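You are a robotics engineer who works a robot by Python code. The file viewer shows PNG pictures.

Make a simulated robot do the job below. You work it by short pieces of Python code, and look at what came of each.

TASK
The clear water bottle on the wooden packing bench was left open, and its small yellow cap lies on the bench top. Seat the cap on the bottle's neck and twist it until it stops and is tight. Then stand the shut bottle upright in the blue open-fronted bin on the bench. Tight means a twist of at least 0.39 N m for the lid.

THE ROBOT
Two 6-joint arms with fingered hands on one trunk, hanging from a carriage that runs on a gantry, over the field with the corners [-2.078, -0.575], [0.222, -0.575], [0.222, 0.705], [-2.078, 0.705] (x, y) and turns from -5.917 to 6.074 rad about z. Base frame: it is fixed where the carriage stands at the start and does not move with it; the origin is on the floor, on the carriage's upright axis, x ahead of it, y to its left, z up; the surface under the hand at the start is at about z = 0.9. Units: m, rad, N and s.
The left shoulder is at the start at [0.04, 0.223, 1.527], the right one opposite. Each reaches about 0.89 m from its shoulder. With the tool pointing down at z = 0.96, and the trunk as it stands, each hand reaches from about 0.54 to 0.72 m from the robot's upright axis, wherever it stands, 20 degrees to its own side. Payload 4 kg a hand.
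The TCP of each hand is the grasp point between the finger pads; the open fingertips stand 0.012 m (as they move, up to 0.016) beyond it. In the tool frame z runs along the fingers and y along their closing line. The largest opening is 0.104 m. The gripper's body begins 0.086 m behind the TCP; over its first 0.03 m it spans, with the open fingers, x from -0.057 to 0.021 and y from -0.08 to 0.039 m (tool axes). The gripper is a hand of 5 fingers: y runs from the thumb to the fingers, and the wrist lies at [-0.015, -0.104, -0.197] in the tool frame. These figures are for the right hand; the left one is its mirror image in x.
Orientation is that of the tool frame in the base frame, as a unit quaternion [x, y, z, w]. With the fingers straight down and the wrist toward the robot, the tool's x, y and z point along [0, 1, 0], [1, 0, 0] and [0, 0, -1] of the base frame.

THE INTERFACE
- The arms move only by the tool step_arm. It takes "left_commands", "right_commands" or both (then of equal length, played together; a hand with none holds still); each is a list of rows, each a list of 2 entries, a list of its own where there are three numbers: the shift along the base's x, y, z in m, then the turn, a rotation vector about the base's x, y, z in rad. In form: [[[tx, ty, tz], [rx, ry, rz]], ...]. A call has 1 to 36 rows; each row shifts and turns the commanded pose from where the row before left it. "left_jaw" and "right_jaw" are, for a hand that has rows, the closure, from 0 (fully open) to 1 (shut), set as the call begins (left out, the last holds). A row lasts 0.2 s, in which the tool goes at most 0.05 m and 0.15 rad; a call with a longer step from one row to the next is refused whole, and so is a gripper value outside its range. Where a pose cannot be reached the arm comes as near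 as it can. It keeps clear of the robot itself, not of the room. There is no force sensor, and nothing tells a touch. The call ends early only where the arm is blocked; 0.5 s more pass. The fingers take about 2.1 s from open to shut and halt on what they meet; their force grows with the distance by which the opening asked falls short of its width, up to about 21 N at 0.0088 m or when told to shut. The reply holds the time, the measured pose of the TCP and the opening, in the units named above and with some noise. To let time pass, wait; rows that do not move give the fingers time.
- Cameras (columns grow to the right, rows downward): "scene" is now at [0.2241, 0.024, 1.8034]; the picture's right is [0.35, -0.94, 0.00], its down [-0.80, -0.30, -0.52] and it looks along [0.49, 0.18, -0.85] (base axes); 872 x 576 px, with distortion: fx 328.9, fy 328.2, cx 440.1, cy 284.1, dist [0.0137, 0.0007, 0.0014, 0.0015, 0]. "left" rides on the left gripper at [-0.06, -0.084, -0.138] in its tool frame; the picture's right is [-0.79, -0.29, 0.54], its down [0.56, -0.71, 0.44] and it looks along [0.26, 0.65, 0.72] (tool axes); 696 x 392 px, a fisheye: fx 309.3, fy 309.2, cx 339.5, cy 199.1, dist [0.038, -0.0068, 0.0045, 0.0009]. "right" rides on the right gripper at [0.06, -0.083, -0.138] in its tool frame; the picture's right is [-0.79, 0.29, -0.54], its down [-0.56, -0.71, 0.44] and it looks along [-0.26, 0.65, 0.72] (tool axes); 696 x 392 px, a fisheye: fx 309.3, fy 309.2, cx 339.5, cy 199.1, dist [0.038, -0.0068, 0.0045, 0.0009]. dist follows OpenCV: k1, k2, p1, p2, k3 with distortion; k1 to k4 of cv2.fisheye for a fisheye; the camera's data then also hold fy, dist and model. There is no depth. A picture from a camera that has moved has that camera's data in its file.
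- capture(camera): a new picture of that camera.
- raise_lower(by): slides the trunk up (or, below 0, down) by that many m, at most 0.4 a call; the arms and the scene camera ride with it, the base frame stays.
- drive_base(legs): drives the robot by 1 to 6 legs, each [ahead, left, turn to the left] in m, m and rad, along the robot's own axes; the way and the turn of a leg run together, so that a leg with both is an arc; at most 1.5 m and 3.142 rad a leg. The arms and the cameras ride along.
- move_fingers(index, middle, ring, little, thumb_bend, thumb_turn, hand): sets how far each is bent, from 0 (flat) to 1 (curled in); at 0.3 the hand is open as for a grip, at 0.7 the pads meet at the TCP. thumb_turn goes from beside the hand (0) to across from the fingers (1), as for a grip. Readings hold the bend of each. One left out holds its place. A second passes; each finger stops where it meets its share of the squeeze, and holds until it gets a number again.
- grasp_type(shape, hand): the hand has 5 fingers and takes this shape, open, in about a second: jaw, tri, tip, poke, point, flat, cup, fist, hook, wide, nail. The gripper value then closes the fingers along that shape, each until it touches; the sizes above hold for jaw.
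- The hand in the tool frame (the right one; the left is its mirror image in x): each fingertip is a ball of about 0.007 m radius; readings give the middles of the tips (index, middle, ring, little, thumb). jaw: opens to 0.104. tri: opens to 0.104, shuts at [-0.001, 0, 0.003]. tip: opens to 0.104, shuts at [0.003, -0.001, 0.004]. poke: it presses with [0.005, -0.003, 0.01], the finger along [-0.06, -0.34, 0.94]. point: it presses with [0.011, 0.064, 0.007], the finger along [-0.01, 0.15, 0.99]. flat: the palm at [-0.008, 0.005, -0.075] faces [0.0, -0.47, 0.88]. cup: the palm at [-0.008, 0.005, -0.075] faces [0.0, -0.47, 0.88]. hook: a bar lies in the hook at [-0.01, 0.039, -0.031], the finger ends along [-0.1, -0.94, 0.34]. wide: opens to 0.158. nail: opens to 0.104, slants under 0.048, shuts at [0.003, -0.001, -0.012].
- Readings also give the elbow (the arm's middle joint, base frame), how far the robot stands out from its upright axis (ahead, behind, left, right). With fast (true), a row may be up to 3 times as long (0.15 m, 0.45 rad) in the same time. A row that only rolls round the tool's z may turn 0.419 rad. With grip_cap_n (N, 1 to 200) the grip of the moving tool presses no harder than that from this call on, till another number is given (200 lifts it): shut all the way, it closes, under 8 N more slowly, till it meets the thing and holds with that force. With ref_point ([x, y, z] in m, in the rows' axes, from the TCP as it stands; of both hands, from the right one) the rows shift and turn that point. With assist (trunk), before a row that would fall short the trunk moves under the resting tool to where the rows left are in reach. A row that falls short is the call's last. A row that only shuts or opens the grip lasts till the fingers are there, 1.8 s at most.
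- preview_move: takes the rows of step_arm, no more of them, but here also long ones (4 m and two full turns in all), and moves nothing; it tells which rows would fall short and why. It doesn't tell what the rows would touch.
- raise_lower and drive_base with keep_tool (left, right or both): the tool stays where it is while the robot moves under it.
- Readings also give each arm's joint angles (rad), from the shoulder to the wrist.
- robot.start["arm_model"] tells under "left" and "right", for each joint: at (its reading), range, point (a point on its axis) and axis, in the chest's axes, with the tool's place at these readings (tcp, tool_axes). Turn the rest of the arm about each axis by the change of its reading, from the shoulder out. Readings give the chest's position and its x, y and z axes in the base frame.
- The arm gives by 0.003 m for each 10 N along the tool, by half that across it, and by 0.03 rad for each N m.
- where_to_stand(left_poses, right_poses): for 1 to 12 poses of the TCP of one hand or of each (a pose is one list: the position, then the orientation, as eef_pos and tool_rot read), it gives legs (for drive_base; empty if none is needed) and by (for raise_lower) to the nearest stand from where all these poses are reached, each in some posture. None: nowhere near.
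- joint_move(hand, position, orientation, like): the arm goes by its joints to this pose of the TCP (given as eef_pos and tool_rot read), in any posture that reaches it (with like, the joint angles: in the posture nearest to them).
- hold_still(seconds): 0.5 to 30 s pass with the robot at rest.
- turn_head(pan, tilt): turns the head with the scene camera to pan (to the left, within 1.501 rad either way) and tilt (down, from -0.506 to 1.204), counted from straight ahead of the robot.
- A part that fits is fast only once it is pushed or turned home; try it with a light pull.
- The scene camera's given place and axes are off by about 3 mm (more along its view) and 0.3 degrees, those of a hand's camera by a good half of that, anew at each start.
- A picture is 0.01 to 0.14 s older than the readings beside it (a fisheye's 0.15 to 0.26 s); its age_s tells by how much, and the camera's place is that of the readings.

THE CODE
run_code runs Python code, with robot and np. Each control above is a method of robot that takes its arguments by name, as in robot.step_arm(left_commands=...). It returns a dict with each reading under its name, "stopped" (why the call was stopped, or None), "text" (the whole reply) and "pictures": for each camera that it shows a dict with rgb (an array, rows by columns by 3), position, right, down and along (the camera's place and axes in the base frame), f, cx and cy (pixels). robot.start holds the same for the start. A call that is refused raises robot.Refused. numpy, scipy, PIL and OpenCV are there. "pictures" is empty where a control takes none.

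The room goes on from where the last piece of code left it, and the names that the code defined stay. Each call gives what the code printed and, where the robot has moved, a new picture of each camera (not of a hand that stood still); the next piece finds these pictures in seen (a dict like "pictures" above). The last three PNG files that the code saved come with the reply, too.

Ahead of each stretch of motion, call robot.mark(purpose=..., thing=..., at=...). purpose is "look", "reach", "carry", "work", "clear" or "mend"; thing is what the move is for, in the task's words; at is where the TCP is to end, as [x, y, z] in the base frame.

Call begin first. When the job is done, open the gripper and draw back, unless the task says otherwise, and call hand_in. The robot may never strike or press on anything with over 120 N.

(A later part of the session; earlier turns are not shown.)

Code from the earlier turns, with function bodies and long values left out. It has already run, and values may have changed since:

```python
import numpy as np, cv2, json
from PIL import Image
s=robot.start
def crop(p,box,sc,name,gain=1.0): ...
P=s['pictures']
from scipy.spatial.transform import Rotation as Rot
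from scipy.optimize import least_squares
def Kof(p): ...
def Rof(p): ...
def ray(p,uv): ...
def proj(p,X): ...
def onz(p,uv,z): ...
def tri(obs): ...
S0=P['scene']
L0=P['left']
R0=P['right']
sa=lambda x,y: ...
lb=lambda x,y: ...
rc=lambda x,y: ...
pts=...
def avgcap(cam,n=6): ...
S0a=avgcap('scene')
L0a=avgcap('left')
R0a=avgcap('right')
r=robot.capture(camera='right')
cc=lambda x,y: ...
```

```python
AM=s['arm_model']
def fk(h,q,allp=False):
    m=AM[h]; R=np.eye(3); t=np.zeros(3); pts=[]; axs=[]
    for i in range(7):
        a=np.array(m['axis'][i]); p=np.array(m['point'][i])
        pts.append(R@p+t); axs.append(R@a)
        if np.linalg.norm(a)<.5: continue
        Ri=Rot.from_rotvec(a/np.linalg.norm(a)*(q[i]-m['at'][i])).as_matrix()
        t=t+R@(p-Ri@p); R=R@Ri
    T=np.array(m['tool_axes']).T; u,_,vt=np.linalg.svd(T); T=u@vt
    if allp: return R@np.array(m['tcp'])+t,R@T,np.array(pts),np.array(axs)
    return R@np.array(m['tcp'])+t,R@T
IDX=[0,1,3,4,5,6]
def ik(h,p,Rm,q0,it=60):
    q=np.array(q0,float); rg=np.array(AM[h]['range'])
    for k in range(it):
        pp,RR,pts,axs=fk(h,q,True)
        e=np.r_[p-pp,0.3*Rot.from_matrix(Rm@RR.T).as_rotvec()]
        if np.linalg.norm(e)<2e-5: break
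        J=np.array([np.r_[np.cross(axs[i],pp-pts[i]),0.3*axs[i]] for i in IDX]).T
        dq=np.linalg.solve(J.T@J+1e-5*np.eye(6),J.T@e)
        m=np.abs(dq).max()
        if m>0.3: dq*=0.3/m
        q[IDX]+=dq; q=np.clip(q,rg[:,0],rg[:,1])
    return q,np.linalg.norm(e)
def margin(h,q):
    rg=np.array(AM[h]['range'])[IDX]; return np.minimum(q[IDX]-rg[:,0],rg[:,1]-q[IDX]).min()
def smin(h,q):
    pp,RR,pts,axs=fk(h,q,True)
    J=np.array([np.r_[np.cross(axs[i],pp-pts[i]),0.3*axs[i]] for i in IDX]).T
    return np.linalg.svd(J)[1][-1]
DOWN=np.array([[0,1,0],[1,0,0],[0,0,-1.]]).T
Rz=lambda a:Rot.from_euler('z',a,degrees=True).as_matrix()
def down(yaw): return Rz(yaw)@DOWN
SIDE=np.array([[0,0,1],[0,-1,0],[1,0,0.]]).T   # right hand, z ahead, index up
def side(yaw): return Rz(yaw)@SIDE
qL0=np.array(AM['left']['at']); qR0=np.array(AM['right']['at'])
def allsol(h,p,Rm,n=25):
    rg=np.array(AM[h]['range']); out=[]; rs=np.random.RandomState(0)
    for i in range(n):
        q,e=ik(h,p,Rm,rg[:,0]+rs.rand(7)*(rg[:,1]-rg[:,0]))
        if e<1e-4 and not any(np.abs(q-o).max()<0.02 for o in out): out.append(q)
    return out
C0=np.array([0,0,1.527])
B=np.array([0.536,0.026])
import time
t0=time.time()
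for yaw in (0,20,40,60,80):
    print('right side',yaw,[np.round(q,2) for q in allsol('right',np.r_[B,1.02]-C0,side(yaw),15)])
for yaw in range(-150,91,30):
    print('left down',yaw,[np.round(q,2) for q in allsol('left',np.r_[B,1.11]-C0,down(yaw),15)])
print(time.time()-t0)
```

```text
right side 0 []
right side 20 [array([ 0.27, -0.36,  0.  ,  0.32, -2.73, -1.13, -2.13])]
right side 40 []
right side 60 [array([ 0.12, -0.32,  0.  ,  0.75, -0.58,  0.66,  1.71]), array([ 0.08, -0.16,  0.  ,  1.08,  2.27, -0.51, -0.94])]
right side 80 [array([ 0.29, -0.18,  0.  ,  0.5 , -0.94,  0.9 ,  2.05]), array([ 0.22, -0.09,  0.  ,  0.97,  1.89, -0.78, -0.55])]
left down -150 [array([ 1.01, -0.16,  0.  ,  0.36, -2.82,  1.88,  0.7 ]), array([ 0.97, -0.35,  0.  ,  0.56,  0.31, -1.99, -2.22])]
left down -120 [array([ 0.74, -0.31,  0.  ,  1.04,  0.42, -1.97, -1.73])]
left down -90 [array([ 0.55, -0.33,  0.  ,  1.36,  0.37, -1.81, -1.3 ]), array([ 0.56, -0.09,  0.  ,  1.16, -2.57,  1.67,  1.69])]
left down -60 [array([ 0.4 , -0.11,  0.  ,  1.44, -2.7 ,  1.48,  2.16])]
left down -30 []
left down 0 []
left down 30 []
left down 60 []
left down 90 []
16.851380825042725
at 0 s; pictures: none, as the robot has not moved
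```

```python
def rodr(a,th):
    K=np.array([[0,-a[2],a[1]],[a[2],0,-a[0]],[-a[1],a[0],0]])
    return np.eye(3)+np.sin(th)[:,None,None]*K+(1-np.cos(th))[:,None,None]*(K@K)
def fkb(h,Q):
    m=AM[h];N=len(Q);R=np.tile(np.eye(3),(N,1,1));t=np.zeros((N,3));pts=[];axs=[]
    for i in IDX:
        a=np.array(m['axis'][i]);a=a/np.linalg.norm(a);p=np.array(m['point'][i])
        pts.append(R@p+t);axs.append(R@a)
        Ri=rodr(a,Q[:,i]-m['at'][i]); t=t+np.einsum('nij,nj->ni',R,p-Ri@p);R=R@Ri
    T=np.array(m['tool_axes']).T; u,_,vt=np.linalg.svd(T); T=u@vt
    return R@np.array(m['tcp'])+t,R@T,np.stack(pts,1),np.stack(axs,1)
def ikb(h,Pp,Rm,Q0,it=25):
    Q=np.array(Q0,float).copy(); rg=np.array(AM[h]['range'])
    for k in range(it):
        pp,RR,pts,axs=fkb(h,Q)
        e=np.c_[Pp-pp,0.3*Rot.from_matrix(Rm@RR.transpose(0,2,1)).as_rotvec()]
        J=np.concatenate([np.cross(axs,pp[:,None]-pts),0.3*axs],2).transpose(0,2,1)
        Jt=J.transpose(0,2,1)
        dq=np.linalg.solve(Jt@J+1e-5*np.eye(6),(Jt@e[:,:,None]))[:,:,0]
        m=np.abs(dq).max(1); dq*=np.minimum(1,0.3/np.maximum(m,1e-9))[:,None]
        Q[:,IDX]+=dq; Q=np.clip(Q,rg[:,0],rg[:,1])
    sv=np.linalg.svd(J,compute_uv=False)[:,-1]
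    mg=np.minimum(Q[:,IDX]-rg[IDX,0],rg[IDX,1]-Q[:,IDX]).min(1)
    return Q,np.linalg.norm(e,axis=1),mg,sv
# left: yaw range over the neck, as a function of where the neck is in the chest frame (branch of the start posture)
import itertools
grid=np.array(list(itertools.product([0.4,0.45,0.5,0.55,0.6,0.65],[0.0,0.1,0.2,0.3],[-0.45,-0.35,-0.25,-0.15])))
yaws=np.arange(90,-181,-10)
N=len(grid)
Q,e,mg,sv=ikb('left',grid,np.tile(down(-40),(N,1,1)),np.tile(qL0,(N,1)),40)
ok={}
Qm=Q.copy()
for seq in (np.arange(-40,121,10),np.arange(-40,-221,-10)):
    Q=Qm.copy()
    for y in seq:
        Q,e,mg,sv=ikb('left',grid,np.tile(down(y),(N,1,1)),Q,12)
        ok[y]=(e<1e-3)&(mg>0.05)&(sv>0.02)
ys=sorted(ok)
print(ys[0],ys[-1])
for i,g in enumerate(grid):
    print(g,''.join('#' if ok[y][i] else ('|' if y%90==0 else '.') for y in ys))
```

```text
-220 120
[ 0.4   0.   -0.45] ....|........|........|........|...
[ 0.4   0.   -0.35] ....|........|##......|........|...
[ 0.4   0.   -0.25] ....|........|........|........|...
[ 0.4   0.   -0.15] ....|........|........|........|...
[ 0.4   0.1  -0.45] ....|........|###.....|........|...
[ 0.4   0.1  -0.35] ....|........|........|........|...
[ 0.4   0.1  -0.25] ....|........|........|........|...
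[ 0.4   0.1  -0.15] ....|........|........|........|...
[ 0.4   0.2  -0.45] ....|........##########........|...
[ 0.4   0.2  -0.35] ....|........|.######.|........|...
[ 0.4   0.2  -0.25] ....|........|........|........|...
[ 0.4   0.2  -0.15] ....|........|........|........|...
[ 0.4   0.3  -0.45] ....|.......######################.
[ 0.4   0.3  -0.35] ....|.......####################...
[ 0.4   0.3  -0.25] ....|........#####....|........|...
[ 0.4   0.3  -0.15] ....|........#####....|........|...
[ 0.45  0.   -0.45] ....|........|........|........|...
[ 0.45  0.   -0.35] ....|........|........|........|...
[ 0.45  0.   -0.25] ....|........|........|........|...
[ 0.45  0.   -0.15] ....|........|........|........|...
[ 0.45  0.1  -0.45] ....|........#####....|........|...
[ 0.45  0.1  -0.35] ....|........|........|........|...
[ 0.45  0.1  -0.25] ....|........|........|........|...
[ 0.45  0.1  -0.15] ....|........|........|........|...
[ 0.45  0.2  -0.45] ....|........##########........|...
[ 0.45  0.2  -0.35] ....|........|.#######|........|...
[ 0.45  0.2  -0.25] ....|........|........|........|...
[ 0.45  0.2  -0.15] ....|........|........|........|...
[ 0.45  0.3  -0.45] ....|.......######################.
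[ 0.45  0.3  -0.35] ....|........###################...
[ 0.45  0.3  -0.25] ....|........|########|...###..|...
[ 0.45  0.3  -0.15] ....|........|.#####..|........|...
[ 0.5   0.   -0.45] ....|........|........|........|...
[ 0.5   0.   -0.35] ....|........|........|........|...
[ 0.5   0.   -0.25] ....|........|........|........|...
[ 0.5   0.   -0.15] ....|........|........|........|...
[ 0.5   0.1  -0.45] ....|.......#######...|........|...
[ 0.5   0.1  -0.35] ....|........|..##....|........|...
[ 0.5   0.1  -0.25] ....|........|........|........|...
[ 0.5   0.1  -0.15] ....|........|........|........|...
[ 0.5   0.2  -0.45] ....|........############......|...
[ 0.5   0.2  -0.35] ....|........|.########........|...
[ 0.5   0.2  -0.25] ....|........|.......##........|...
[ 0.5   0.2  -0.15] ....|........|........|........|...
[ 0.5   0.3  -0.45] ....|.......######################.
[ 0.5   0.3  -0.35] ....|........|##################...
[ 0.5   0.3  -0.25] ....|........|.##############..|...
[ 0.5   0.3  -0.15] ....|........|........|........|...
[ 0.55  0.   -0.45] ....|....#####........|........|...
[ 0.55  0.   -0.35] ....|........|........|........|...
[ 0.55  0.   -0.25] ....|........|........|........|...
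[ 0.55  0.   -0.15] ....|........|........|........|...
[ 0.55  0.1  -0.45] ....|...############..|........|...
[ 0.55  0.1  -0.35] ....|........|#####...|........|...
[ 0.55  0.1  -0.25] ....|........|........|........|...
[ 0.55  0.1  -0.15] ....|........|........|........|...
[ 0.55  0.2  -0.45] ....|......################....####
[ 0.55  0.2  -0.35] ....|........|###########......|...
[ 0.55  0.2  -0.25] ....|........|.....#####.......|...
[ 0.55  0.2  -0.15] ....|........|........|........|...
[ 0.55  0.3  -0.45] ....|......########################
[ 0.55  0.3  -0.35] ....|........|##################...
[ 0.55  0.3  -0.25] ....|........|..##############.|...
[ 0.55  0.3  -0.15] ....|........|........|........|...
[ 0.6   0.   -0.45] ....|.......####......|........|...
[ 0.6   0.   -0.35] ....|.....#####.......|........|...
[ 0.6   0.   -0.25] ....|........|........|........|...
[ 0.6   0.   -0.15] ....|........|........|........|...
[ 0.6   0.1  -0.45] ....|.......#########.|........|...
[ 0.6   0.1  -0.35] ....|.......########..|........|...
[ 0.6   0.1  -0.25] ....|........|..###...|........|...
[ 0.6   0.1  -0.15] ....|........|........|........|...
[ 0.6   0.2  -0.45] ....|.......######################.
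[ 0.6   0.2  -0.35] ....|........##############...###..
[ 0.6   0.2  -0.25] ....|........|..##########.....|...
[ 0.6   0.2  -0.15] ....|........|........####.....|...
[ 0.6   0.3  -0.45] ....|........######################
[ 0.6   0.3  -0.35] ....|........#####################.
[ 0.6   0.3  -0.25] ....|........|..###############|...
[ 0.6   0.3  -0.15] ....|........|........|.####...|...
[ 0.65  0.   -0.45] ....|........|.###....|........|...
[ 0.65  0.   -0.35] ....|........####.....|........|...
[ 0.65  0.   -0.25] ....|.......####......|........|...
[ 0.65  0.   -0.15] ....|.......####......|........|...
[ 0.65  0.1  -0.45] ....|........|#########........|...
[ 0.65  0.1  -0.35] ....|........########.|........|...
[ 0.65  0.1  -0.25] ....|.......#########.|........|...
[ 0.65  0.1  -0.15] ....|........|..#####.|........|...
[ 0.65  0.2  -0.45] ....|........|.################|...
[ 0.65  0.2  -0.35] ....|........####################..
[ 0.65  0.2  -0.25] ....|........|##################...
[ 0.65  0.2  -0.15] ....|........|...#############.|...
[ 0.65  0.3  -0.45] ....|........|..################...
[ 0.65  0.3  -0.35] ....|........|####################.
[ 0.65  0.3  -0.25] ....|........####################..
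[ 0.65  0.3  -0.15] ....|........|...#############.|...
at 0 s; pictures: none, as the robot has not moved
```

```python
grid=np.array(list(itertools.product([0.45,0.5,0.55,0.6,0.65,0.7],[-0.05,0.0,0.05,0.1,0.15,0.2],[-0.5,-0.42,-0.34,-0.26])))
N=len(grid)
def scan(h,pos,Rf,angs,seeds):
    res={}
    for a in angs:
        best=np.zeros(len(pos),bool)
        per=[]
        for sd in seeds:
            Q,e,mg,sv=ikb(h,pos,np.tile(Rf(a),(len(pos),1,1)),np.tile(sd,(len(pos),1)),22)
            per.append((e<1e-3)&(mg>0.04)&(sv>0.015))
        res[a]=per
    return res
t0=time.time()
angsR=np.arange(0,111,10)
resR=scan('right',grid+[0,0,-0.09],side,angsR,[[0.12,-0.2,0,0.9,-0.58,0.66,1.71],[0.1,-0.16,0,1.08,2.27,-0.51,-0.94]])
angsL=np.arange(-150,61,10)
resL=scan('left',grid,down,angsL,[[0.55,-0.1,0,1.36,0.37,-1.5,-0.5],[0.5,-0.1,0,1.3,-2.6,1.5,2.0]])
print(time.time()-t0)
for i,g in enumerate(grid):
    rr=[''.join('#' if resR[a][k][i] else '.' for a in angsR) for k in (0,1)]
    ll=[''.join('#' if resL[a][k][i] else ('|' if a%90==0 else '.') for a in angsL) for k in (0,1)]
    if '#' in rr[0]+rr[1] and '#' in ll[0]+ll[1]: print(g,'R',*rr,'L',*ll)
```

```text
4.7693257331848145
[ 0.45 -0.05 -0.5 ] R ...#####.... ......##.... L ......|........|...... ..######.......|......
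[ 0.45 -0.05 -0.42] R .....####### .....####### L ......|........|...... ...####........|......
[ 0.45 -0.05 -0.34] R ......###### ....######## L ......|........|...... ......#........|......
[ 0.45  0.   -0.5 ] R .....##..... ......##.... L ......|........|...... ..########.....|......
[ 0.45  0.   -0.42] R ......###### .....####### L ......|........|...... ....######.....|......
[ 0.45  0.   -0.34] R .......##### ....#.###### L ......|........|...... ......|##......|......
[ 0.45  0.05 -0.42] R .......##### .....####### L ......|........|...... ....#######....|......
[ 0.45  0.05 -0.34] R ........#### .......##### L ......|........|...... ......|####....|......
[ 0.45  0.1  -0.42] R ........###. .....####### L ......|###.....|...... .....#######...|......
[ 0.45  0.1  -0.34] R .........### .........### L ......|........|...... ......|#####...|......
[ 0.45  0.1  -0.26] R .........### ...........# L ......|........|...... ......|..####..|......
[ 0.45  0.15 -0.42] R .........##. ........#### L ......|######..|...... .....#########.|......
[ 0.45  0.15 -0.34] R ..........## ...........# L ......|...##...|...... ......#######..|......
[ 0.45  0.15 -0.26] R ...........# ............ L ......|........|...... ......|.####...|......
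[ 0.45  0.2  -0.42] R ............ ..........#. L ......|#########...... .....#########.|......
[ 0.45  0.2  -0.34] R ...........# ............ L ......|..######|...... ......#######..|......
[ 0.5  -0.05 -0.42] R .....#####.. .....######. L ......|........|...... .#######.......|......
[ 0.5  -0.05 -0.34] R .....####### ....######## L ......|........|...... ....####.......|......
[ 0.5  -0.05 -0.26] R ......###### ......###### L ......|........|...... ......|#.......|......
[ 0.5   0.   -0.42] R ......####.. .....######. L ......|........|...... ..########.....|......
[ 0.5   0.   -0.34] R ......###### ....######## L ......|........|...... .....#####.....|......
[ 0.5   0.   -0.26] R ......###### .......##### L ......|........|...... ......|.##.....|......
[ 0.5   0.05 -0.42] R .......###.. .....######. L .....###.......|...... ...########....|......
[ 0.5   0.05 -0.34] R .......##### .......##### L ......|........|...... ......#####....|......
[ 0.5   0.05 -0.26] R ........#### .........### L ......|........|...... ......|.###....|......
[ 0.5   0.1  -0.42] R ........##.. .....######. L ......######...|...... ....########...|......
[ 0.5   0.1  -0.34] R ........#### ........#### L ......|..##....|...... ......######...|......
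[ 0.5   0.1  -0.26] R .........### ..........## L ......|........|...... ......|.#####..|......
[ 0.5   0.15 -0.42] R ............ ......####.. L ......########.|...... ....##########.|......
[ 0.5   0.15 -0.34] R .........### ..........## L ......|..####..|...... ......########.|......
[ 0.5   0.15 -0.26] R ..........## ............ L ......|........|...... ......|.#####..|......
[ 0.5   0.2  -0.34] R ...........# ...........# L ......|.########...... ......#######..|......
[ 0.55 -0.05 -0.42] R ....#####... .....#####.. L ......|........|...... ...######......|......
[ 0.55 -0.05 -0.34] R .....######. .....####### L ......|........|...... .########......|......
[ 0.55 -0.05 -0.26] R .....####### ......###### L ......|........|...... ....#####......|......
[ 0.55  0.   -0.42] R .....####... .....#####.. L ..#####........|...... ..########.....|......
[ 0.55  0.   -0.34] R ......###### .....####### L ......|........|...... ...#######.....|......
[ 0.55  0.   -0.26] R ......###### .......##### L ......|........|...... ......####.....|......
[ 0.55  0.05 -0.42] R ......###... .....####... L .#.#######.....|...... .##########....|......
[ 0.55  0.05 -0.34] R .......####. ......###### L ......|##......|...... ....#######....|......
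[ 0.55  0.05 -0.26] R .......##### ........#### L ......|........|...... ......|####....|......
[ 0.55  0.1  -0.42] R .......#.... ......###... L ....#########..|...... ############...|......
[ 0.55  0.1  -0.34] R ........###. ........#### L ......|#####...|...... .....#######...|......
[ 0.55  0.1  -0.26] R ........#### .........### L ......|...#....|...... ......|######..|......
[ 0.55  0.15 -0.34] R .........##. .........##. L ......|.#######|...... .....#########.|......
[ 0.55  0.15 -0.26] R ..........## ...........# L ......|....###.|...... ......|#######.|......
[ 0.55  0.2  -0.34] R ............ ..........#. L ......|###########.... .....#########.|......
[ 0.55  0.2  -0.26] R ...........# ............ L ......|....######..... ......|######..|......
[ 0.6  -0.05 -0.42] R ....###..... .....###.... L .....#|........|...... ......####.....|......
[ 0.6  -0.05 -0.34] R .....#####.. .....######. L ......|........|...... ....#####......|......
[ 0.6  -0.05 -0.26] R .....####### ...#.####### L ......|........|...... ....#####......|......
[ 0.6   0.   -0.42] R .....##..... .....###.... L .....####......|...... .....######....|......
[ 0.6   0.   -0.34] R ......####.. ......#####. L ...#####.......|...... ....######.....|......
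[ 0.6   0.   -0.26] R ......###### ......###### L ......#........|...... ...#######.....|......
[ 0.6   0.05 -0.34] R .......###.. ......#####. L ...########....|...... ...########....|......
[ 0.6   0.05 -0.26] R .......##### ........#### L ......|###.....|...... ....#######....|......
[ 0.6   0.1  -0.34] R ........##.. .....#####.. L .....########..|...... ...#########...|......
[ 0.6   0.1  -0.26] R ........#### .........### L ......|.#####..|...... .....#######...|......
[ 0.6   0.15 -0.34] R ............ ........##.. L ......##########...... ..###########..|......
[ 0.6   0.15 -0.26] R .........##. ..........## L ......|..######|...... ......########.|......
[ 0.65 -0.05 -0.34] R ....#####... ......###... L ......|........|...... ......|###.....|......
[ 0.65 -0.05 -0.26] R .....######. ...#.######. L ......#........|...... ......####.....|......
[ 0.65  0.   -0.34] R .....####... .....####... L ......####.....|...... ......#####....|......
[ 0.65  0.   -0.26] R ......#####. ......#####. L .....####......|...... ......#####....|......
[ 0.65  0.05 -0.34] R ......##.... .....####... L ......######...|...... ......######...|......
[ 0.65  0.05 -0.26] R .......###.. .......####. L .....#######...|...... .....#######...|......
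[ 0.65  0.1  -0.34] R .......#.... ......##.... L .....##########|...... ......######...|......
[ 0.65  0.1  -0.26] R ........##.. ........###. L .....#########.|...... .....#######...|......
[ 0.65  0.15 -0.26] R .........#.. .........#.. L .....############..... .....########..|......
[ 0.65  0.2  -0.26] R ............ .........#.. L .....################# .....#########.|......
[ 0.7  -0.05 -0.34] R ...####..... .....##..... L ......|........|...... ......|...#....|......
[ 0.7  -0.05 -0.26] R ...#.####... ...#.#####.. L ......|........|...... ......|..##....|......
[ 0.7   0.   -0.34] R .....#...... .....##..... L ......|..##....|...... ......|..##....|......
[ 0.7   0.   -0.26] R ......###... .....#####.. L ......|.###....|...... ......|.###....|......
[ 0.7   0.05 -0.26] R ......###... ......###... L ......|.#####..|...... ......|.####...|......
[ 0.7   0.1  -0.26] R .......#.... .......##... L ......|#########...... ......|.####...|......
[ 0.7   0.15 -0.26] R ............ .......#.... L ......|############### ......|.#####..|......
at 0 s; pictures: none, as the robot has not moved
```

```python
def side2(yaw,pitch): return Rz(yaw)@Rot.from_euler('y',pitch,degrees=True).as_matrix()@SIDE
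print(side2(0,15))
grid=np.array(list(itertools.product([0.54,0.57,0.6,0.63,0.66,0.69],[0.09,0.12,0.15,0.18,0.21],[-0.42,-0.38,-0.34,-0.30,-0.26])))
angsR=np.arange(40,111,10)
seedsR=[[0.12,-0.2,0,0.9,-0.58,0.66,1.71],[0.1,-0.16,0,1.08,2.27,-0.51,-0.94]]
RR={p:scan('right',grid+[0,0,-0.085],lambda a:side2(a,p),angsR,seedsR) for p in (0,15)}
angsL=np.arange(-130,101,10)
resL=scan('left',grid,down,angsL,[[0.55,-0.1,0,1.36,0.37,-1.5,-0.5]])
for i,g in enumerate(grid):
    rr=[''.join('#' if RR[p][a][k][i] else '.' for a in angsR) for p in (0,15) for k in (0,1)]
    ll=''.join('#' if resL[a][0][i] else ('|' if a%90==0 else '.') for a in angsL)
    if '#' in ''.join(rr) and ll.count('#')>=10: print(g,'R0',*rr[:2],'R15',*rr[2:],'L',ll)
```

```text
[[ 0.2588  0.      0.9659]
 [ 0.     -1.      0.    ]
 [ 0.9659  0.     -0.2588]]
[ 0.54  0.15 -0.42] R0 ........ ..##.... R15 .....#.. .....##. L ...##########|........|.
[ 0.54  0.18 -0.42] R0 ........ ........ R15 ........ ......#. L ...############.......|.
[ 0.54  0.21 -0.34] R0 ........ ........ R15 .......# ........ L ....|.##########......|.
[ 0.57  0.09 -0.42] R0 ........ ..##.... R15 ...###.. ...####. L ###########..|........|.
[ 0.57  0.12 -0.42] R0 ........ ........ R15 ....##.. ....##.. L ############.|........|.
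[ 0.57  0.15 -0.42] R0 ........ ........ R15 ........ .....#.. L ..############........|.
[ 0.57  0.18 -0.38] R0 ........ ...##... R15 ........ ......#. L ....###########.......|.
[ 0.57  0.18 -0.34] R0 ........ .....##. R15 ......#. .......# L ....|##########.......|.
[ 0.57  0.21 -0.3 ] R0 ........ ........ R15 .......# ........ L ....|.###########.....#.
[ 0.6   0.09 -0.38] R0 ...##... ..###... R15 ...###.. ....###. L .##########..|........|.
[ 0.6   0.12 -0.42] R0 ........ ........ R15 ....#... ...##... L ..###########|........|.
[ 0.6   0.12 -0.38] R0 ........ ..###... R15 ....##.. ....###. L .############|........|.
[ 0.6   0.15 -0.42] R0 ........ ........ R15 ........ ....#... L ..#############.......|.
[ 0.6   0.15 -0.38] R0 ........ ..##.... R15 .....#.. .....#.. L .#############........|.
[ 0.6   0.15 -0.34] R0 ........ ....##.. R15 .....##. ......#. L ....##########........|.
[ 0.6   0.18 -0.38] R0 ........ ........ R15 ........ .....#.. L .################.....##
[ 0.6   0.18 -0.34] R0 ........ ........ R15 .....#.. ......#. L ....############......|#
[ 0.6   0.18 -0.3 ] R0 ........ ......#. R15 ......#. .......# L ....|###########......|.
[ 0.6   0.21 -0.26] R0 ........ ........ R15 .......# ........ L ....|..###############|.
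[ 0.63  0.12 -0.38] R0 ........ ........ R15 ....#... ....##.. L ...##########|........|.
[ 0.63  0.12 -0.34] R0 ....#... ..###... R15 ....##.. .....##. L ..###########|........|.
[ 0.63  0.12 -0.3 ] R0 ....##.. ....##.. R15 ....###. .....##. L ..###########|........|.
[ 0.63  0.15 -0.38] R0 ........ ........ R15 ........ ....#... L ...#############......|.
[ 0.63  0.15 -0.34] R0 ........ ..###... R15 .....#.. .....#.. L ..#############.......|.
[ 0.63  0.15 -0.3 ] R0 .....#.. ....##.. R15 ....###. ......#. L ...############.......|.
[ 0.63  0.18 -0.3 ] R0 ........ .....#.. R15 .....#.. ......#. L ....#############.....##
[ 0.63  0.18 -0.26] R0 ........ ......#. R15 .....##. .......# L ....|############.....#.
[ 0.63  0.21 -0.26] R0 ........ ........ R15 ......#. ........ L ....|##################.
[ 0.66  0.12 -0.38] R0 ........ ........ R15 ........ ...#.... L ....###########.......|.
[ 0.66  0.12 -0.34] R0 ........ ..#..... R15 ....#... ....##.. L ....##########........|.
[ 0.66  0.12 -0.3 ] R0 ....#... ...##... R15 ....##.. .....##. L ...###########........|.
[ 0.66  0.12 -0.26] R0 ....##.. ....##.. R15 ....###. .....##. L ...##########|........|.
[ 0.66  0.15 -0.3 ] R0 ........ ....#... R15 ....##.. .....#.. L ...#############......|.
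[ 0.66  0.15 -0.26] R0 .....#.. .....#.. R15 ....###. ......#. L ...#############......|#
[ 0.66  0.18 -0.26] R0 ........ .....#.. R15 .....#.. ......#. L ...#####################
[ 0.69  0.12 -0.3 ] R0 ........ ...#.... R15 ....#... ....##.. L ....|##########.......|.
[ 0.69  0.12 -0.26] R0 ....#... ....#... R15 ...###.. .....#.. L ....|##########.......|.
[ 0.69  0.15 -0.3 ] R0 ........ ........ R15 ....#... ........ L ....|#################|.
[ 0.69  0.15 -0.26] R0 ........ ....#... R15 ....##.. .....#.. L ....|#############...#|.
at 0 s; pictures: none, as the robot has not moved
```

```python
def det(h,q):
    pp,RR,pts,axs=fk(h,q,True)
    J=np.array([np.r_[np.cross(axs[i],pp-pts[i]),0.3*axs[i]] for i in IDX]).T
    return np.linalg.det(J)*1e4
print('start det',det('right',qR0),smin('right',qR0),det('left',qL0),smin('left',qL0))
for g in ([0.63,0.12,-0.32],[0.64,0.135,-0.31],[0.6,0.11,-0.38]):
    g=np.array(g); print('==',g)
    q=np.array([0.55,-0.1,0,1.36,0.37,-1.5,-0.5])
    for y in range(20,-131,-15):
        q1,e=ik('left',g,down(y),q)
        if e<1e-4:q=q1
        print(' L',y,np.round(q1,2),'e %.4f mg %.2f sv %.3f'%(e,margin('left',q1),smin('left',q1)))
    for p in (0,10):
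      for y in (70,80,90):
        for sd in seedsR:
            q1,e=ik('right',g+[0,0,-0.085],side2(y,p),sd)
            if e<1e-4: print(' R',p,y,np.round(q1,2),'mg %.2f sv %.3f det %.1f'%(margin('right',q1),smin('right',q1),det('right',q1)))
```

```text
start det 7.9466854360768915 0.0958672884528875 2.931605353303583 0.05340207132693454
== [ 0.63  0.12 -0.32]
 L 20 [ 0.59 -0.4   0.    1.4  -0.67 -1.41  0.4 ] e 0.0316 mg 0.00 sv 0.138
 L 5 [ 0.58 -0.4   0.    1.47 -0.46 -1.42  0.12] e 0.0022 mg 0.00 sv 0.146
 L -10 [ 0.59 -0.34  0.    1.51 -0.24 -1.47 -0.13] e 0.0000 mg 0.06 sv 0.147
 L -25 [ 0.62 -0.27  0.    1.52 -0.02 -1.54 -0.35] e 0.0000 mg 0.13 sv 0.146
 L -40 [ 0.66 -0.21  0.    1.49  0.19 -1.62 -0.55] e 0.0000 mg 0.20 sv 0.142
 L -55 [ 0.72 -0.15  0.    1.41  0.38 -1.69 -0.75] e 0.0000 mg 0.25 sv 0.130
 L -70 [ 0.8  -0.11  0.    1.29  0.52 -1.77 -0.97] e 0.0000 mg 0.24 sv 0.113
 L -85 [ 0.89 -0.09  0.    1.12  0.61 -1.84 -1.2 ] e 0.0000 mg 0.16 sv 0.092
 L -100 [ 1.01 -0.09  0.    0.89  0.63 -1.9  -1.45] e 0.0000 mg 0.10 sv 0.065
 L -115 [ 1.19 -0.1   0.    0.51  0.6  -1.89 -1.77] e 0.0000 mg 0.12 sv 0.023
 L -130 [ 1.19 -0.13  0.    0.51  0.53 -2.01 -1.98] e 0.0174 mg 0.00 sv 0.024
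 R 0 70 [ 0.34 -0.35  0.    1.08  1.51 -0.43 -0.3 ] mg 0.05 sv 0.034 det -4.0
 R 0 80 [ 0.51 -0.33  0.    0.46 -1.02  0.67  2.14] mg 0.07 sv 0.041 det 5.0
 R 0 80 [ 0.44 -0.29  0.    0.96  1.52 -0.6  -0.26] mg 0.11 sv 0.040 det -5.0
 R 0 90 [ 0.6  -0.23  0.    0.72  1.63 -0.78 -0.34] mg 0.18 sv 0.029 det -4.0
 R 10 70 [ 0.34 -0.4   0.    0.79 -1.26  0.35  2.25] mg 0.00 sv 0.039 det 4.3
 R 10 80 [ 0.44 -0.32  0.    0.67 -1.41  0.53  2.42] mg 0.08 sv 0.047 det 5.5
 R 10 80 [ 0.39 -0.36  0.    1.12  1.03 -0.6   0.04] mg 0.04 sv 0.059 det -6.3
 R 10 90 [ 0.57 -0.26  0.    0.47 -1.42  0.71  2.42] mg 0.14 sv 0.042 det 5.5
 R 10 90 [ 0.51 -0.29  0.    0.97  1.19 -0.75 -0.06] mg 0.11 sv 0.054 det -6.6
== [ 0.64   0.135 -0.31 ]
 L 20 [ 0.63 -0.4   0.    1.38 -0.62 -1.43  0.39] e 0.0031 mg 0.00 sv 0.138
 L 5 [ 0.62 -0.36  0.    1.46 -0.42 -1.44  0.12] e 0.0000 mg 0.04 sv 0.146
 L -10 [ 0.63 -0.3   0.    1.5  -0.2  -1.49 -0.13] e 0.0000 mg 0.10 sv 0.149
 L -25 [ 0.66 -0.23  0.    1.5   0.03 -1.56 -0.34] e 0.0000 mg 0.17 sv 0.146
 L -40 [ 0.7  -0.16  0.    1.46  0.24 -1.62 -0.55] e 0.0000 mg 0.24 sv 0.139
 L -55 [ 0.76 -0.11  0.    1.37  0.41 -1.7  -0.75] e 0.0000 mg 0.29 sv 0.126
 L -70 [ 0.84 -0.08  0.    1.24  0.55 -1.77 -0.97] e 0.0000 mg 0.24 sv 0.107
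 L -85 [ 0.94 -0.06  0.    1.06  0.63 -1.84 -1.21] e 0.0000 mg 0.17 sv 0.084
 L -100 [ 1.07 -0.06  0.    0.81  0.65 -1.89 -1.48] e 0.0000 mg 0.12 sv 0.055
 L -115 [ 1.3  -0.08  0.    0.33  0.6  -1.83 -1.83] e 0.0096 mg 0.17 sv 0.004
 L -130 [ 1.36 -0.1   0.    0.21  0.52 -1.88 -2.08] e 0.0252 mg 0.13 sv 0.008
 R 0 70 [ 0.39 -0.37  0.    1.03  1.51 -0.4  -0.31] mg 0.03 sv 0.031 det -3.6
 R 0 80 [ 0.57 -0.35  0.    0.39 -0.98  0.65  2.1 ] mg 0.05 sv 0.035 det 4.2
 R 0 80 [ 0.49 -0.31  0.    0.91  1.53 -0.58 -0.27] mg 0.09 sv 0.036 det -4.5
 R 0 90 [ 0.67 -0.24  0.    0.62  1.66 -0.76 -0.38] mg 0.16 sv 0.021 det -2.9
 R 10 80 [ 0.48 -0.34  0.    0.62 -1.39  0.51  2.4 ] mg 0.06 sv 0.043 det 5.0
 R 10 80 [ 0.43 -0.39  0.    1.07  1.01 -0.57  0.06] mg 0.01 sv 0.056 det -5.9
 R 10 90 [ 0.63 -0.28  0.    0.4  -1.39  0.69  2.39] mg 0.12 sv 0.036 det 4.6
 R 10 90 [ 0.56 -0.31  0.    0.91  1.18 -0.73 -0.06] mg 0.09 sv 0.050 det -6.0
== [ 0.6   0.11 -0.38]
 L 20 [ 0.43 -0.4   0.    1.43 -0.72 -1.28  0.42] e 0.0554 mg 0.00 sv 0.132
 L 5 [ 0.43 -0.4   0.    1.5  -0.5  -1.29  0.12] e 0.0271 mg 0.00 sv 0.137
 L -10 [ 0.44 -0.38  0.    1.55 -0.28 -1.35 -0.15] e 0.0000 mg 0.02 sv 0.142
 L -25 [ 0.47 -0.31  0.    1.56 -0.05 -1.43 -0.39] e 0.0000 mg 0.09 sv 0.145
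 L -40 [ 0.51 -0.24  0.    1.53  0.16 -1.52 -0.6 ] e 0.0000 mg 0.16 sv 0.144
 L -55 [ 0.57 -0.18  0.    1.47  0.34 -1.61 -0.8 ] e 0.0000 mg 0.22 sv 0.138
 L -70 [ 0.65 -0.14  0.    1.36  0.48 -1.71 -1.01] e 0.0000 mg 0.26 sv 0.123
 L -85 [ 0.74 -0.12  0.    1.21  0.56 -1.79 -1.24] e 0.0000 mg 0.21 sv 0.104
 L -100 [ 0.84 -0.11  0.    1.02  0.6  -1.87 -1.48] e 0.0000 mg 0.14 sv 0.081
 L -115 [ 0.97 -0.13  0.    0.77  0.57 -1.91 -1.75] e 0.0000 mg 0.10 sv 0.052
 L -130 [ 1.18 -0.15  0.    0.33  0.5  -1.85 -2.06] e 0.0084 mg 0.16 sv 0.006
 R 0 70 [ 0.44 -0.38  0.    0.39 -0.64  0.68  1.73] mg 0.03 sv 0.034 det 3.9
 R 0 70 [ 0.35 -0.26  0.    0.84  2.   -0.52 -0.76] mg 0.14 sv 0.027 det -3.2
 R 0 80 [ 0.47 -0.22  0.    0.69  1.9  -0.68 -0.65] mg 0.19 sv 0.024 det -3.1
 R 10 70 [ 0.32 -0.39  0.    0.66 -0.95  0.44  1.92] mg 0.01 sv 0.046 det 4.7
 R 10 70 [ 0.26 -0.37  0.    1.11  1.26 -0.4  -0.22] mg 0.04 sv 0.039 det -4.3
 R 10 80 [ 0.42 -0.31  0.    0.52 -1.15  0.59  2.12] mg 0.09 sv 0.044 det 5.2
 R 10 80 [ 0.35 -0.3   0.    1.01  1.32 -0.58 -0.23] mg 0.10 sv 0.045 det -5.4
 R 10 90 [ 0.59 -0.25  0.    0.23 -1.18  0.78  2.11] mg 0.15 sv 0.023 det 3.1
 R 10 90 [ 0.49 -0.24  0.    0.82  1.42 -0.75 -0.32] mg 0.17 sv 0.039 det -5.1
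at 0 s; pictures: none, as the robot has not moved
```

```python
def hand_pts(h,p,Rm):
    m=1 if h=='right' else -1
    pts=[[x*m,y,z] for x in(-0.061,0.024) for y in(-0.068,0.074) for z in(0.011,-0.06)]+[[0.06*m,-0.083,-0.138],[-0.015*m,-0.104,-0.197]]
    return p+np.array(pts)@Rm.T
CH=np.array([-0.094,-0.094,1.44])
RG=side2(84,8); PG=np.r_[B,1.025]
pre=PG-0.085*RG[:,2]
qg,e=ik('right',PG+0.008*RG[:,2]-CH,RG,[0.44,-0.29,0,0.96,1.3,-0.6,-0.1]); print('grip',qg,e,margin('right',qg),smin('right',qg))
qpre,e=ik('right',pre-CH,RG,qg); print('pre',pre,qpre,e,smin('right',qpre),det('right',qpre))
for lift in ([0,-0.0,0.12],[0.0,-0.03,0.13],[0.02,-0.05,0.14]):
    pl=np.array([0.6214,-0.04,0.981])+lift
    q1,e=ik('right',pl-C0,DOWN,qR0); print('lifted',q1,e)
    for u in np.linspace(0,1,9):
        q=q1+(qpre-q1)*u; p,Rm,pts,_=fk('right',q,True); hp=hand_pts('right',p+CH,Rm)
        print('  %.2f'%u,p+CH,'minz %.3f'%hp[:,2].min(),'dB %.3f'%(np.hypot(*(hp[:,:2]-B).T).min()-0.033),'fore',(pts[4]+CH),'wr',pts[5]+CH)
```

```text
grip [ 0.4714 -0.3144  0.      0.9617  1.2544 -0.6324 -0.1227] 3.5132993652042082e-06 0.08699964750306316 0.04715720781856391
pre [ 0.5272 -0.0577  1.0368] [ 0.3543 -0.1809  0.      1.2364  1.2139 -0.7674  0.0684] 3.5380105068325636e-06 0.06804677702838799 -7.946155173475197
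lifted [ 0.46   -0.2479  0.      1.3902  2.8623  1.2095 -3.002 ] 0.026434905875643486
  0.00 [ 0.5293 -0.1349  1.0137] minz 1.000 dB 0.098 fore [ 0.224  -0.2209  1.154 ] wr [ 0.4232 -0.1491  1.2101]
  0.12 [ 0.5778 -0.1664  1.022 ] minz 0.986 dB 0.092 fore [ 0.2204 -0.2236  1.1477] wr [ 0.4246 -0.1532  1.1844]
  0.25 [ 0.6156 -0.1872  1.0458] minz 0.986 dB 0.101 fore [ 0.2167 -0.2264  1.1414] wr [ 0.4247 -0.1601  1.1593]
  0.38 [ 0.6385 -0.1897  1.0764] minz 0.999 dB 0.112 fore [ 0.2128 -0.2293  1.1353] wr [ 0.4236 -0.1697  1.1353]
  0.50 [ 0.6446 -0.1724  1.1025] minz 1.016 dB 0.123 fore [ 0.2088 -0.2322  1.1292] wr [ 0.4213 -0.1817  1.1131]
  0.62 [ 0.6338 -0.1408  1.1138] minz 1.025 dB 0.090 fore [ 0.2045 -0.2351  1.1232] wr [ 0.4179 -0.1956  1.093 ]
  0.75 [ 0.6082 -0.1047  1.1054] minz 1.019 dB 0.049 fore [ 0.2002 -0.2381  1.1172] wr [ 0.4135 -0.2108  1.0756]
  0.88 [ 0.5713 -0.0745  1.078 ] minz 0.999 dB 0.036 fore [ 0.1956 -0.2411  1.1114] wr [ 0.4084 -0.2269  1.061 ]
  1.00 [ 0.5272 -0.0577  1.0368] minz 0.975 dB 0.065 fore [ 0.191  -0.2441  1.1057] wr [ 0.4027 -0.2432  1.0494]
lifted [ 0.4546 -0.183   0.      1.4477  2.8623  1.2537 -3.002 ] 0.040912368915319366
  0.00 [ 0.5315 -0.1806  1.02  ] minz 1.008 dB 0.124 fore [ 0.2248 -0.2467  1.1535] wr [ 0.4238 -0.1797  1.2161]
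  0.12 [ 0.5795 -0.2084  1.0296] minz 0.994 dB 0.121 fore [ 0.2212 -0.2463  1.1473] wr [ 0.4259 -0.1809  1.19  ]
  0.25 [ 0.6169 -0.2245  1.0538] minz 0.994 dB 0.128 fore [ 0.2175 -0.246   1.1411] wr [ 0.4265 -0.1847  1.1644]
  0.38 [ 0.64   -0.2214  1.0841] minz 1.006 dB 0.134 fore [ 0.2135 -0.2457  1.1351] wr [ 0.4256 -0.1909  1.1399]
  0.50 [ 0.6467 -0.1979  1.109 ] minz 1.022 dB 0.141 fore [ 0.2093 -0.2453  1.129 ] wr [ 0.4232 -0.1991  1.117 ]
  0.62 [ 0.6365 -0.1598  1.1186] minz 1.029 dB 0.109 fore [ 0.205  -0.245   1.1231] wr [ 0.4194 -0.2089  1.0963]
  0.75 [ 0.611  -0.1171  1.1083] minz 1.021 dB 0.061 fore [ 0.2005 -0.2447  1.1172] wr [ 0.4146 -0.2199  1.0779]
  0.88 [ 0.5732 -0.0805  1.0792] minz 1.000 dB 0.040 fore [ 0.1958 -0.2444  1.1114] wr [ 0.409  -0.2315  1.0623]
  1.00 [ 0.5272 -0.0577  1.0368] minz 0.975 dB 0.065 fore [ 0.191  -0.2441  1.1057] wr [ 0.4027 -0.2432  1.0494]
lifted [ 0.5175 -0.1277  0.      1.3923  2.8623  1.2575 -3.002 ] 0.05614832523257968
  0.00 [ 0.5524 -0.2137  1.0285] minz 1.014 dB 0.137 fore [ 0.2443 -0.2671  1.163 ] wr [ 0.444  -0.2005  1.2237]
  0.12 [ 0.5975 -0.2373  1.0381] minz 1.004 dB 0.138 fore [ 0.2384 -0.2643  1.1553] wr [ 0.4438 -0.2001  1.1964]
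  0.25 [ 0.6322 -0.2485  1.0617] minz 1.002 dB 0.145 fore [ 0.2323 -0.2615  1.1477] wr [ 0.442  -0.2019  1.1698]
  0.38 [ 0.6529 -0.2404  1.0904] minz 1.012 dB 0.148 fore [ 0.226  -0.2586  1.1403] wr [ 0.4386 -0.2057  1.1444]
  0.50 [ 0.6572 -0.2123  1.1132] minz 1.026 dB 0.150 fore [ 0.2194 -0.2557  1.133 ] wr [ 0.4336 -0.2113  1.1206]
  0.62 [ 0.6447 -0.1701  1.1209] minz 1.031 dB 0.122 fore [ 0.2127 -0.2529  1.1259] wr [ 0.4273 -0.2183  1.099 ]
  0.75 [ 0.6166 -0.1239  1.1091] minz 1.022 dB 0.069 fore [ 0.2056 -0.2499  1.1189] wr [ 0.4199 -0.2263  1.0798]
  0.88 [ 0.5761 -0.084   1.0793] minz 1.000 dB 0.043 fore [ 0.1984 -0.247   1.1122] wr [ 0.4116 -0.2347  1.0632]
  1.00 [ 0.5272 -0.0577  1.0368] minz 0.975 dB 0.065 fore [ 0.191  -0.2441  1.1057] wr [ 0.4027 -0.2432  1.0494]
at 0 s; pictures: none, as the robot has not moved
```

```python
CAMR=np.array([0.06,-0.083,-0.138])
p0,R0m=fk('right',qR0); cam0=p0+R0m@CAMR
qref=qR0+0.08*(qpre-qR0)
def res(x):
    q=qR0.copy(); q[IDX]=x; p,Rm=fk('right',q)
    return np.r_[100*(p+Rm@CAMR-cam0-[0.0,-0.01,0.055]),(x-qref[IDX])*np.array([.3,.3,.3,1,.5,1])]
x=least_squares(res,qR0[IDX]).x; qlift=qR0.copy(); qlift[IDX]=x; print(qlift)
THUMB=np.array([0,-0.06,0.002])
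for u in np.linspace(0,1,6):
    p,Rm=fk('right',qR0+u*(qlift-qR0)); print(p+C0,'cam',p+C0+Rm@CAMR,'thumb',p+C0+Rm@THUMB,Rot.from_matrix(Rm@R0m.T).as_rotvec())
CH2=CH+[0,0,0.087]
for u in np.linspace(0,1,11):
    q=qlift+(qpre-qlift)*u; p,Rm,pts,_=fk('right',q,True); hp=hand_pts('right',p+CH2,Rm)
    print('  %.2f'%u,p+CH2,'minz %.3f'%hp[:,2].min(),'dB %.3f'%(np.hypot(*(hp[:,:2]-B).T).min()-0.033))
def ease(n):
    u=np.arange(n+1)/n; return 0.5*u+0.5*(0.5-0.5*np.cos(np.pi*u)) if n>2 else u
def rows_from(poses):
    out=[]
    for (a,Ra),(b,Rb) in zip(poses[:-1],poses[1:]):
        out.append([[float(v) for v in b-a],[float(v) for v in Rot.from_matrix(Rb@Ra.T).as_rotvec()]])
    return out
def line(a,Ra,b,Rb,n):
    rv=Rot.from_matrix(Rb@Ra.T).as_rotvec()
    return [(a+(b-a)*u,Rot.from_rotvec(rv*u).as_matrix()@Ra) for u in ease(n)]
def pose(r,h): return np.array(r[h+'_eef_pos']),Rot.from_quat(r[h+'_tool_rot']).as_matrix()
n=10
rowsR=rows_from([fk('right',qR0+u*(qlift-qR0)) for u in ease(n)])
CAP=np.array([0.496,0.1955])
pL,RL=np.array([0.4975,0.403,1.3233]),DOWN
hov=np.r_[CAP,0.985]+[0.094,0.094,0.087]
rowsL=rows_from(line(pL,RL,hov,down(-12),n))
print(robot.preview_move(left_commands=rowsL,right_commands=rowsR)['text'])
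for z in (0.985,0.91):
    q,e=ik('left',np.r_[CAP,z]-CH,down(-12),qL0); print(q,e,margin('left',q),smin('left',q))
```

```text
[ 0.3292 -0.2282  0.      1.3406  2.7412  0.7103 -2.7433]
[ 0.6214 -0.04    0.981 ] cam [0.5385 0.0215 1.1184] thumb [ 0.5614 -0.0397  0.9789] [0. 0. 0.]
[ 0.6294 -0.0417  0.9947] cam [0.5402 0.0207 1.1277] thumb [ 0.5698 -0.0387  0.9887] [ 0.0208 -0.0671 -0.0436]
[ 0.6364 -0.0441  1.0097] cam [0.5411 0.0193 1.1379] thumb [ 0.5775 -0.0384  0.9998] [ 0.0435 -0.1345 -0.0862]
[ 0.6424 -0.0471  1.0259] cam [0.5411 0.0173 1.1489] thumb [ 0.5845 -0.0387  1.0121] [ 0.0678 -0.202  -0.1278]
[ 0.6471 -0.0508  1.0432] cam [0.5403 0.0147 1.1608] thumb [ 0.5907 -0.0397  1.0258] [ 0.0938 -0.2696 -0.1682]
[ 0.6506 -0.0552  1.0615] cam [0.5386 0.0115 1.1734] thumb [ 0.596  -0.0414  1.0407] [ 0.1211 -0.3374 -0.2073]
  0.00 [ 0.5566 -0.1492  1.0615] minz 1.021 dB 0.107
  0.10 [ 0.5818 -0.1613  1.0805] minz 1.025 dB 0.106
  0.20 [ 0.6011 -0.166   1.1035] minz 1.034 dB 0.108
  0.30 [ 0.6134 -0.1625  1.1272] minz 1.048 dB 0.106
  0.40 [ 0.618  -0.1513  1.1483] minz 1.063 dB 0.096
  0.50 [ 0.6152 -0.1344  1.1638] minz 1.075 dB 0.078
  0.60 [ 0.6055 -0.1142  1.1715] minz 1.083 dB 0.056
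  0.70 [ 0.5904 -0.094   1.1707] minz 1.084 dB 0.038
  0.80 [ 0.5712 -0.0765  1.1617] minz 1.079 dB 0.034
  0.90 [ 0.5497 -0.0639  1.1455] minz 1.071 dB 0.046
  1.00 [ 0.5272 -0.0577  1.1238] minz 1.062 dB 0.065
right hand would fall short: row 7, 8, 9, 10 (row 7: the arm would meet the robot's body; short by 0.008 m and 0.035 rad; the last pose is in reach with the trunk moved by 0.05 m; with assist the robot looks for a place from which the rows are in reach)
left fingertips at the last pose, as now bent (base frame): [[0.644, 0.267, 1.069], [0.65, 0.287, 1.068], [0.654, 0.307, 1.072], [0.655, 0.332, 1.09], [0.532, 0.302, 1.07]]
right fingertips at the last pose, as now bent (base frame): [[0.707, -0.057, 1.078], [0.705, -0.078, 1.075], [0.699, -0.099, 1.075], [0.685, -0.122, 1.088], [0.597, -0.042, 1.041]]
[ 0.3464  0.1053  0.      1.5223  0.2397 -1.2374 -0.2172] 1.399817215292937e-06 0.5067598293065333 0.14547100996473808
[ 0.3361  0.0907  0.      1.302   0.2505 -1.0129 -0.2755] 4.555352362869648e-08 0.49208536395819324 0.12950793670778507
at 0 s; pictures: scene
```

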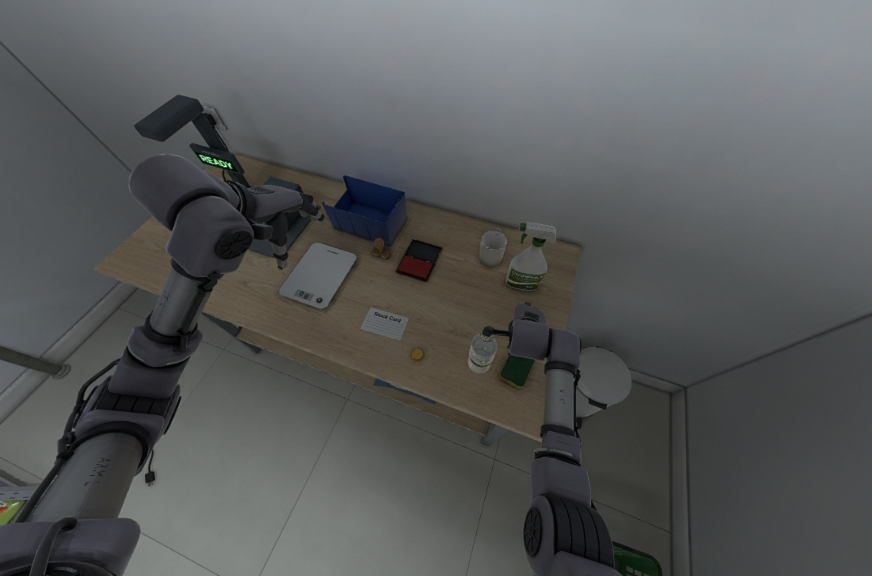

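```python
def prev_q(h,q0,q1,n=12):
    rows=rows_from([fk(h,q0+u*(q1-q0)) for u in np.linspace(0,1,n+1)])
    return robot.preview_move(**{h+'_commands':rows})
r=prev_q('left',qL0,np.array([0.6,-0.34,0,1.5,-0.24,-1.47,-0.13])); print(r.keys()); print(r['text'])
for q1 in (0.3,0.4,0.5,0.6,0.7,0.8,0.9):
    lo,hi=-0.40,0.1
    for k in range(6):
        m=(lo+hi)/2
        t=prev_q('left',qL0,np.array([q1,m,0,1.3,0.0,-1.4,-0.2]),8)['text']
        if 'fall short' in t.split('\n')[0] and 'no row' not in t: lo=m; last=t.split('\n')[0]
        else: hi=m
    print(q1,'q2 min about %.3f'%hi,last[:120])
print(t)
```

```text
dict_keys(['stopped', 'text', 'left hand would fall short', 'left fingertips at the last pose, as now bent (base frame)', 'pictures'])
left hand would fall short: row 12 (row 12: the arm would meet the robot's body; short by 0.019 m and 0.035 rad; the last pose is in reach with the trunk moved by -0.15 m; with assist the robot looks for a place from which the rows are in reach)
left fingertips at the last pose, as now bent (base frame): [[0.687, 0.1, 1.203], [0.692, 0.121, 1.202], [0.695, 0.142, 1.206], [0.696, 0.166, 1.224], [0.574, 0.132, 1.204]]
0.3 q2 min about -0.197 left hand would fall short: row 8 (row 8: the arm would meet the robot's body; short by 0.004 m and 0.0 rad; another pos
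0.4 q2 min about -0.228 left hand would fall short: row 8 (row 8: the arm would meet the robot's body; short by 0.006 m and 0.017 rad; another p
0.5 q2 min about -0.267 left hand would fall short: row 8 (row 8: the arm would meet the robot's body; short by 0.006 m and 0.017 rad; another p
0.6 q2 min about -0.306 left hand would fall short: row 8 (row 8: the arm would meet the robot's body; short by 0.007 m and 0.017 rad; another p
0.7 q2 min about -0.338 left hand would fall short: row 8 (row 8: the arm would meet the robot's body; short by 0.006 m and 0.017 rad; another p
0.8 q2 min about -0.369 left hand would fall short: row 8 (row 8: the arm would meet the robot's body; short by 0.007 m and 0.017 rad; another p
0.9 q2 min about -0.392 left hand would fall short: row 8 (row 8: the arm would meet the robot's body; short by 0.007 m and 0.017 rad; another p
every row is in reach
left fingertips at the last pose, as now bent (base frame): [[0.752, -0.017, 1.343], [0.762, 0.001, 1.34], [0.77, 0.021, 1.342], [0.774, 0.047, 1.357], [0.652, 0.041, 1.318]]
at 0 s; pictures: scene
```

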